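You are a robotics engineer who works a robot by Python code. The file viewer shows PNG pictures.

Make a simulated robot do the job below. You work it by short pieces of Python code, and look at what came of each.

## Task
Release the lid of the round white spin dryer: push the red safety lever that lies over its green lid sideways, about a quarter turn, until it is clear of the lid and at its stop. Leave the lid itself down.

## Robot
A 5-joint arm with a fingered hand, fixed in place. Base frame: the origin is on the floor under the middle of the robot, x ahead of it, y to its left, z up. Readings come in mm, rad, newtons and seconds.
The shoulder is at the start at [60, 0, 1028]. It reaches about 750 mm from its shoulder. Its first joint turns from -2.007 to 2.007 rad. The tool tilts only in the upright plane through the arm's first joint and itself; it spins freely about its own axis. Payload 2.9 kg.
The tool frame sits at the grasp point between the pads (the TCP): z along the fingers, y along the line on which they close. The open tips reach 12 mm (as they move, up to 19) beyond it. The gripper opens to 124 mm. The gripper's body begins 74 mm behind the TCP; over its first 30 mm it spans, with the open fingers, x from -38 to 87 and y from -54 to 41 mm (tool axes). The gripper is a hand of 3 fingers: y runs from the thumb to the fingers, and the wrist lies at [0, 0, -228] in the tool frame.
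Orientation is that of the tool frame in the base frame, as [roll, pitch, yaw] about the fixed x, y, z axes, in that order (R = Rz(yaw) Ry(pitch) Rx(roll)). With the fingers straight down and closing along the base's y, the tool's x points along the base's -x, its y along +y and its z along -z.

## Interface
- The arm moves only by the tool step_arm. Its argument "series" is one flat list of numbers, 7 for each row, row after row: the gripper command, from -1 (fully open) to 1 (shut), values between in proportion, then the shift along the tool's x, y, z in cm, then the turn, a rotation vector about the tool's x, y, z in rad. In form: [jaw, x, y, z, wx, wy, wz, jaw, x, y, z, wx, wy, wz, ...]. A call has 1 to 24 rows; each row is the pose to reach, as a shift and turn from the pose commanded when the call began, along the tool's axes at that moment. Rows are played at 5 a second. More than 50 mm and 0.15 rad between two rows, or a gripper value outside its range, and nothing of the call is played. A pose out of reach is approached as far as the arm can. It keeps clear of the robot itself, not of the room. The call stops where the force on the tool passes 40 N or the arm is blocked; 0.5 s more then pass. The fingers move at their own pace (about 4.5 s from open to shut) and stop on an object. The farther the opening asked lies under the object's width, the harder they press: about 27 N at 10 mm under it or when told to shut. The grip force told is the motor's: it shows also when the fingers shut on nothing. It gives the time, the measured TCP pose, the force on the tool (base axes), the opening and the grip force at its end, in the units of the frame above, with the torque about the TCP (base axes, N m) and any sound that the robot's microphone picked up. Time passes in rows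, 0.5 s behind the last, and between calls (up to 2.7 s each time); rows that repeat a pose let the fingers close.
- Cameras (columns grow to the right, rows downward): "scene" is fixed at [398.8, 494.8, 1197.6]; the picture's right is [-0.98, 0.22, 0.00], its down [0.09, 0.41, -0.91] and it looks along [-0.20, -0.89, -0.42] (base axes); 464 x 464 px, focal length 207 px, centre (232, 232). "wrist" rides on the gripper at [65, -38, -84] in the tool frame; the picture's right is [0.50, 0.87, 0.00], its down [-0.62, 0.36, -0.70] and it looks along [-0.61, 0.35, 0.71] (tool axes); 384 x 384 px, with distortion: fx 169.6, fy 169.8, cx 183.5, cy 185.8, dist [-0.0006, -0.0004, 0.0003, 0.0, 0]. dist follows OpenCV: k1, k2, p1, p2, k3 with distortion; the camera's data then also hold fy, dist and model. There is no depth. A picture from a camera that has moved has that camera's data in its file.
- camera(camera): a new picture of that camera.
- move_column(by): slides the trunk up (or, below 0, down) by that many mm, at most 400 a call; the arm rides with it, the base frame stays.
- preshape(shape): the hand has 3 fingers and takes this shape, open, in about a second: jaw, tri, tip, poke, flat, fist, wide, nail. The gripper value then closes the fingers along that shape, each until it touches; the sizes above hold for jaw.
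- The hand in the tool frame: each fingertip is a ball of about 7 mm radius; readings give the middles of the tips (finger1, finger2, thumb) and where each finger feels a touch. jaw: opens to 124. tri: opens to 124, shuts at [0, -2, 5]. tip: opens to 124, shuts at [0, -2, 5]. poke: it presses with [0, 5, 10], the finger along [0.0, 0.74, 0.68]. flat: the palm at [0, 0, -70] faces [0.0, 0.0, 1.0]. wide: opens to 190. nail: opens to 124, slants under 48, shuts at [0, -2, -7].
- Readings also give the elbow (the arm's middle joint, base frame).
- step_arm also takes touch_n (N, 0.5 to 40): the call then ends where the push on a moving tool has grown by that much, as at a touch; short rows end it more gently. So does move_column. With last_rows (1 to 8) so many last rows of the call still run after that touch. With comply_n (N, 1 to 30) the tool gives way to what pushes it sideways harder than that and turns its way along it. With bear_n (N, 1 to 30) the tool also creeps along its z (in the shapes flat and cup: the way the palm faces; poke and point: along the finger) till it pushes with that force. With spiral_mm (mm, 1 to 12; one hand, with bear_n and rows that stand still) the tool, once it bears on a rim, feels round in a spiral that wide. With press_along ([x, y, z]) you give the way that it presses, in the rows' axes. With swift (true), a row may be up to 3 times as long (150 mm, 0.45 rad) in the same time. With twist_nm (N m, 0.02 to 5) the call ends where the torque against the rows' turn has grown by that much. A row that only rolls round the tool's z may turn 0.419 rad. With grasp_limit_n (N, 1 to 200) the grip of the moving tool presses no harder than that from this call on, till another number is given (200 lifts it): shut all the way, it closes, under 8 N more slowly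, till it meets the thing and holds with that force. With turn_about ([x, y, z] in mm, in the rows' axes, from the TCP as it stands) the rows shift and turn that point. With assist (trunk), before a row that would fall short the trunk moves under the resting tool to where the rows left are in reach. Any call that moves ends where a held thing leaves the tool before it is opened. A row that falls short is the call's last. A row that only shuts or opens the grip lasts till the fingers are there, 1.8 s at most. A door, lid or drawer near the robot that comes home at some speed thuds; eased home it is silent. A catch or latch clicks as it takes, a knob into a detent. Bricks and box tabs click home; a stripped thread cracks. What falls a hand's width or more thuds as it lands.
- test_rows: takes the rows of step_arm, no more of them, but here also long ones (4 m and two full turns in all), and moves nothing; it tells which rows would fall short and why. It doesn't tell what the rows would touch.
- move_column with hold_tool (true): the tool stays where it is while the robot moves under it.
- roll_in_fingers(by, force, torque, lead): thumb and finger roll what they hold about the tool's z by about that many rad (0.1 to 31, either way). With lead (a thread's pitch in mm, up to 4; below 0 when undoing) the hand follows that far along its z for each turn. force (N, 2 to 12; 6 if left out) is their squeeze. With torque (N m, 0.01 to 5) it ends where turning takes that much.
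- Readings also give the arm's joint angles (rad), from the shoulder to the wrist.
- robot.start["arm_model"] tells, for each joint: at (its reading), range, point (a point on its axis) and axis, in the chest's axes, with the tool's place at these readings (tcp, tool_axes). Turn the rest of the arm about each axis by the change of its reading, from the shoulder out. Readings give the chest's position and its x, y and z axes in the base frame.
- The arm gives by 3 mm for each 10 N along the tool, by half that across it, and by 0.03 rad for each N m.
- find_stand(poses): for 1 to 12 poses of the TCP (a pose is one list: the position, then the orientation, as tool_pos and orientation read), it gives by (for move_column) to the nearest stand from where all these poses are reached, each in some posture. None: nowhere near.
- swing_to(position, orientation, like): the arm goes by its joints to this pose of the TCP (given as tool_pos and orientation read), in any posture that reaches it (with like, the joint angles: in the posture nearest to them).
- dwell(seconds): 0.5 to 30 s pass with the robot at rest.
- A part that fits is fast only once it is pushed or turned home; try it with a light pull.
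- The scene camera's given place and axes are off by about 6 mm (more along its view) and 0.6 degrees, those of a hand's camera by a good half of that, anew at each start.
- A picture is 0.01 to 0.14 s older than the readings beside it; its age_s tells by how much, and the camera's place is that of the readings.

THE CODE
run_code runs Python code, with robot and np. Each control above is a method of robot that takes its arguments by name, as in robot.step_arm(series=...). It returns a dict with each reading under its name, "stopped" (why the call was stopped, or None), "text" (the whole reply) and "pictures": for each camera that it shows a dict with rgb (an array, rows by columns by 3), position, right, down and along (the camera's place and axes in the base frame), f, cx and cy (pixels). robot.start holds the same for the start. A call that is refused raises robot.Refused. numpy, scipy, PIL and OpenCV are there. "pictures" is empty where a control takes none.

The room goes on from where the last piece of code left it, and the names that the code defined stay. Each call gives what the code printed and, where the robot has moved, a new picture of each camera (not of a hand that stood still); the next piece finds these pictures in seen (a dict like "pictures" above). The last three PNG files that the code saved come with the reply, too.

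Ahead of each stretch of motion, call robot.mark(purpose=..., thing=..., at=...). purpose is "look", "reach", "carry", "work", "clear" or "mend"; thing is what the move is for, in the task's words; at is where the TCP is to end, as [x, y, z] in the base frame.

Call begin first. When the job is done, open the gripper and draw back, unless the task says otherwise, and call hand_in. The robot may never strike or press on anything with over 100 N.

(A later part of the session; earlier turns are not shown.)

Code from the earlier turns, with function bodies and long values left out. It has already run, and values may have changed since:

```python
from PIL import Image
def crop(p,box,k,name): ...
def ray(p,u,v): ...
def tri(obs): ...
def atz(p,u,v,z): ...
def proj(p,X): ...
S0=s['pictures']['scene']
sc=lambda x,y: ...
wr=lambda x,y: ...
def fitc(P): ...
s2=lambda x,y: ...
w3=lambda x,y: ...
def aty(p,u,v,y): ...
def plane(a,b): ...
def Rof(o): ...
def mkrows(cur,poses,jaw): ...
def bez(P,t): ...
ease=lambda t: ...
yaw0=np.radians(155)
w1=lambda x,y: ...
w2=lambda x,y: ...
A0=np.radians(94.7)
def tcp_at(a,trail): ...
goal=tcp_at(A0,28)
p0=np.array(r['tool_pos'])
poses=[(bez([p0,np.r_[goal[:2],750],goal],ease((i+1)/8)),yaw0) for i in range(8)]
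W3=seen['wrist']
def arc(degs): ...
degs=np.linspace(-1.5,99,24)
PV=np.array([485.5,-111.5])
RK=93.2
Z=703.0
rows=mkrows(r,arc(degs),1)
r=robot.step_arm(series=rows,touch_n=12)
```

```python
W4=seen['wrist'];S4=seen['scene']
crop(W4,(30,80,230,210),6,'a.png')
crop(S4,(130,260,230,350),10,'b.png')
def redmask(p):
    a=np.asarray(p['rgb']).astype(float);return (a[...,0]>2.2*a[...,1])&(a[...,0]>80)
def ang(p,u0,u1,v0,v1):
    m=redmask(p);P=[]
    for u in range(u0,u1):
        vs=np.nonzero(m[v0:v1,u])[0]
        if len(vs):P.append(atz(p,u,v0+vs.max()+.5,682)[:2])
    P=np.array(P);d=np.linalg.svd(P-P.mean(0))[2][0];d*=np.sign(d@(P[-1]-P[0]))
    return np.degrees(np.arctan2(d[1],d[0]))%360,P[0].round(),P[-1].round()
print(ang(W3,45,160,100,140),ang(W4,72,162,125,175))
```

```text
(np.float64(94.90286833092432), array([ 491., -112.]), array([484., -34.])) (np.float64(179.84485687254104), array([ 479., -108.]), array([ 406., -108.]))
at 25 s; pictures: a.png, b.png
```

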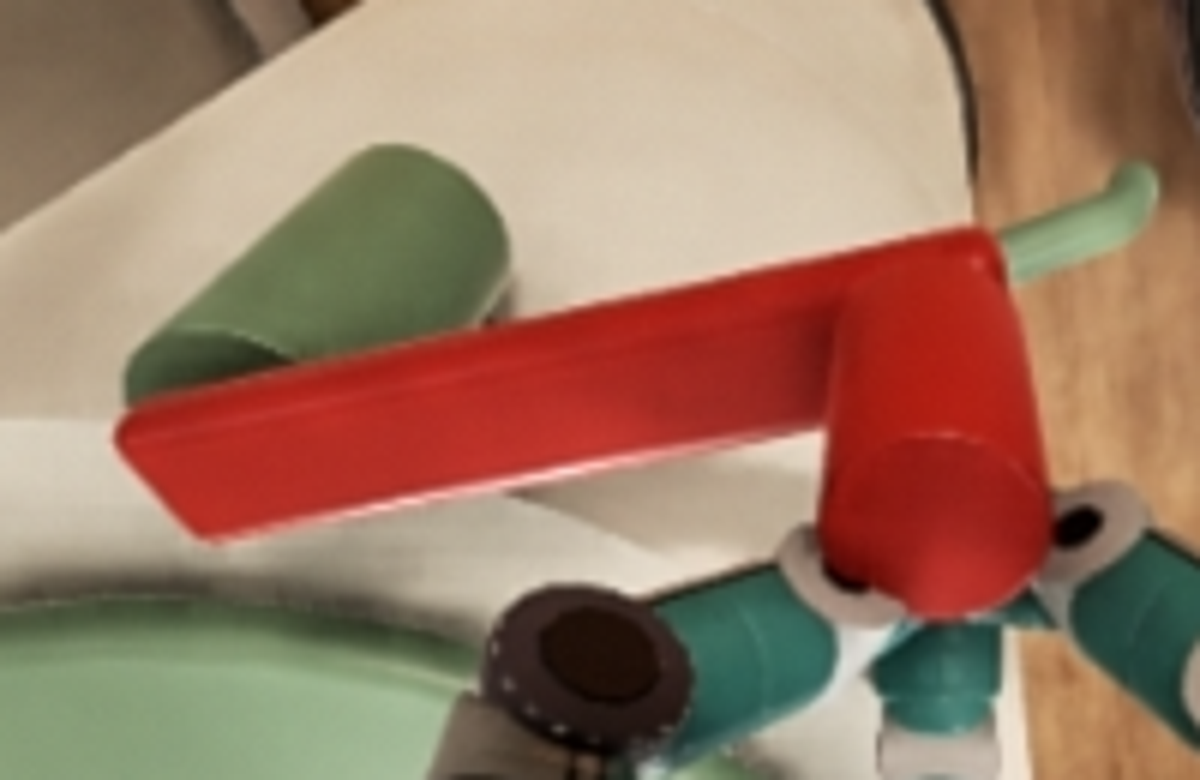

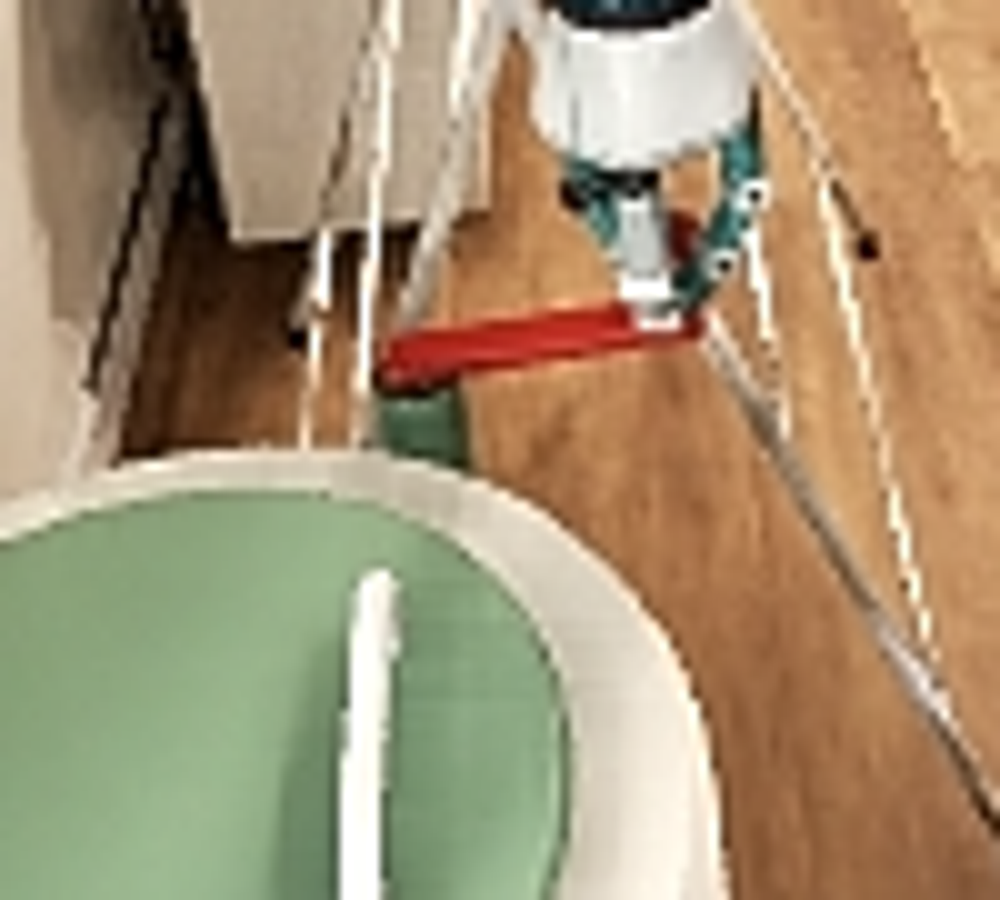

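```python
p0=np.array(r['tool_pos']);yw=r['orientation'][2]
end=np.array([380,-70,840.]);N=16
poses=[(bez([p0,p0+[2,26,4],p0+[0,28,60],end],ease((i+1)/N)),yw) for i in range(N)]
jaw=[1 if p[2]<728 else -1 for p,_ in poses]
robot.mark(purpose="clear",thing="red safety lever",at=[float(x) for x in end])
r=robot.step_arm(series=mkrows(r,poses,jaw));print(r['text'])
```

```text
clock: 28.9
tool_pos: [378.1, -70.5, 839.8]
orientation: [-3.139, 0.0, -2.318]
wrist_force: [-0.3, 0.3, -0.6]
wrist_torque: [0.0, 0.03, 0.03]
gripper_width: 122.6
grasp_force: 0.0
shape: jaw
fingertips: [[58.6, 33.9, 4.5], [-59.1, 33.4, 4.4], [0.1, -68.4, 5.6]]
joint angles: [0.22, 0.592, 0.0, 2.068, 0.0, 0.48, -2.615]
elbow: [248.8, -42.1, 1251.3]
joints allow a turn about the tool's z of: [5.585, -0.349]
trunk travel left (down, up): [-569.0, 421.0]
chest position: [1.1, 0.6, 1027.2]
chest axes: [[1.0, 0.0, -0.0006], [0.0, 1.0, -0.0008], [0.0006, 0.0008, 1.0]]
at 29 s; pictures: scene, wrist
```

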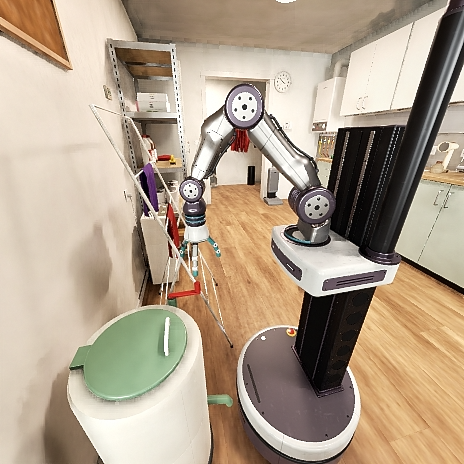

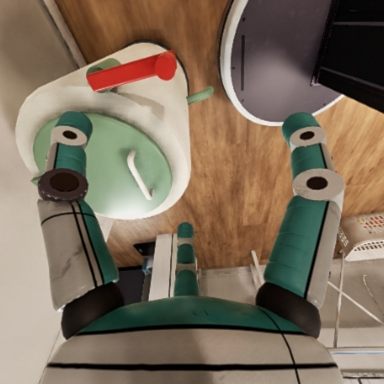

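```python
W5=seen['wrist'];S5=seen['scene']
print(ang(W5,100,152,45,100))
a=np.asarray(S0['rgb']).astype(int);b=np.asarray(S5['rgb']).astype(int)
im=np.hstack([a[90:,50:260],b[90:,50:260],np.clip(abs(a-b)*3,0,255)[90:,50:260]]).astype(np.uint8)
Image.fromarray(im).resize((im.shape[1]*2,im.shape[0]*2),Image.BICUBIC).save('a.png')
```

```text
(np.float64(178.88191823072535), array([ 479., -104.]), array([ 411., -104.]))
at 29 s; pictures: a.png
```

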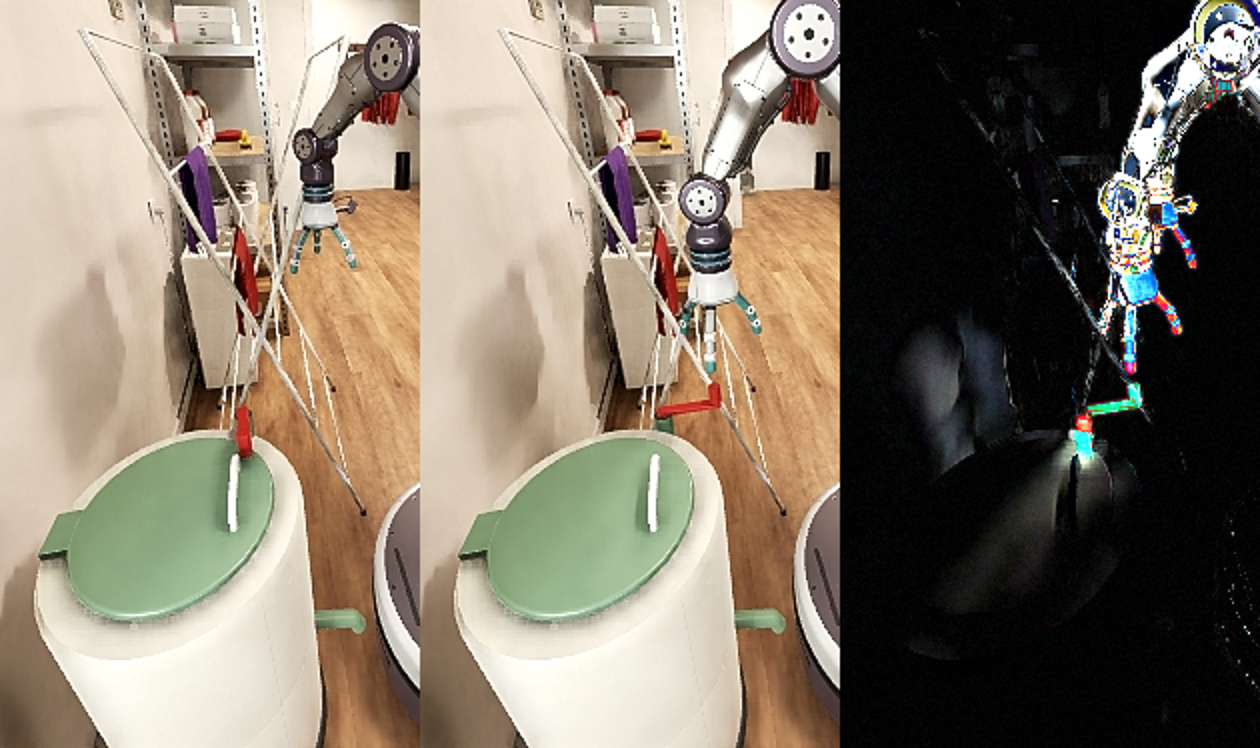

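```python
a=np.asarray(S4['rgb'])[275:305,160:210];b=np.asarray(S5['rgb'])[275:305,160:210]
d=np.clip(abs(a.astype(int)-b)*3,0,255)
im=np.vstack([a,b,d]).astype(np.uint8)
Image.fromarray(im).resize((im.shape[1]*12,im.shape[0]*12),Image.NEAREST).save('a.png')
```

```text
at 29 s; pictures: a.png
```

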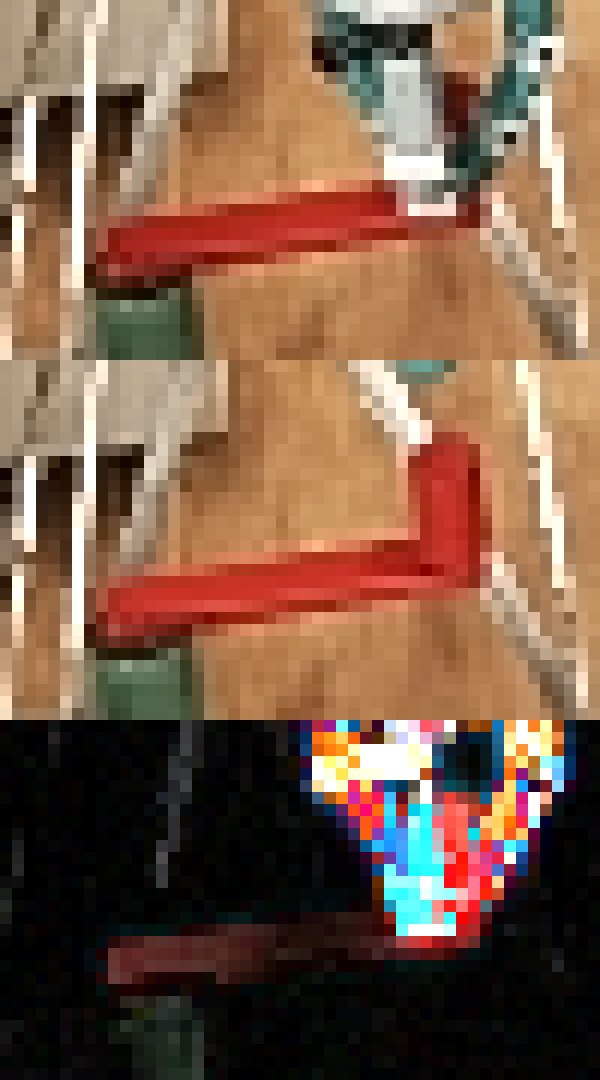

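Request:
hand_in()

```text
Handed in.
```

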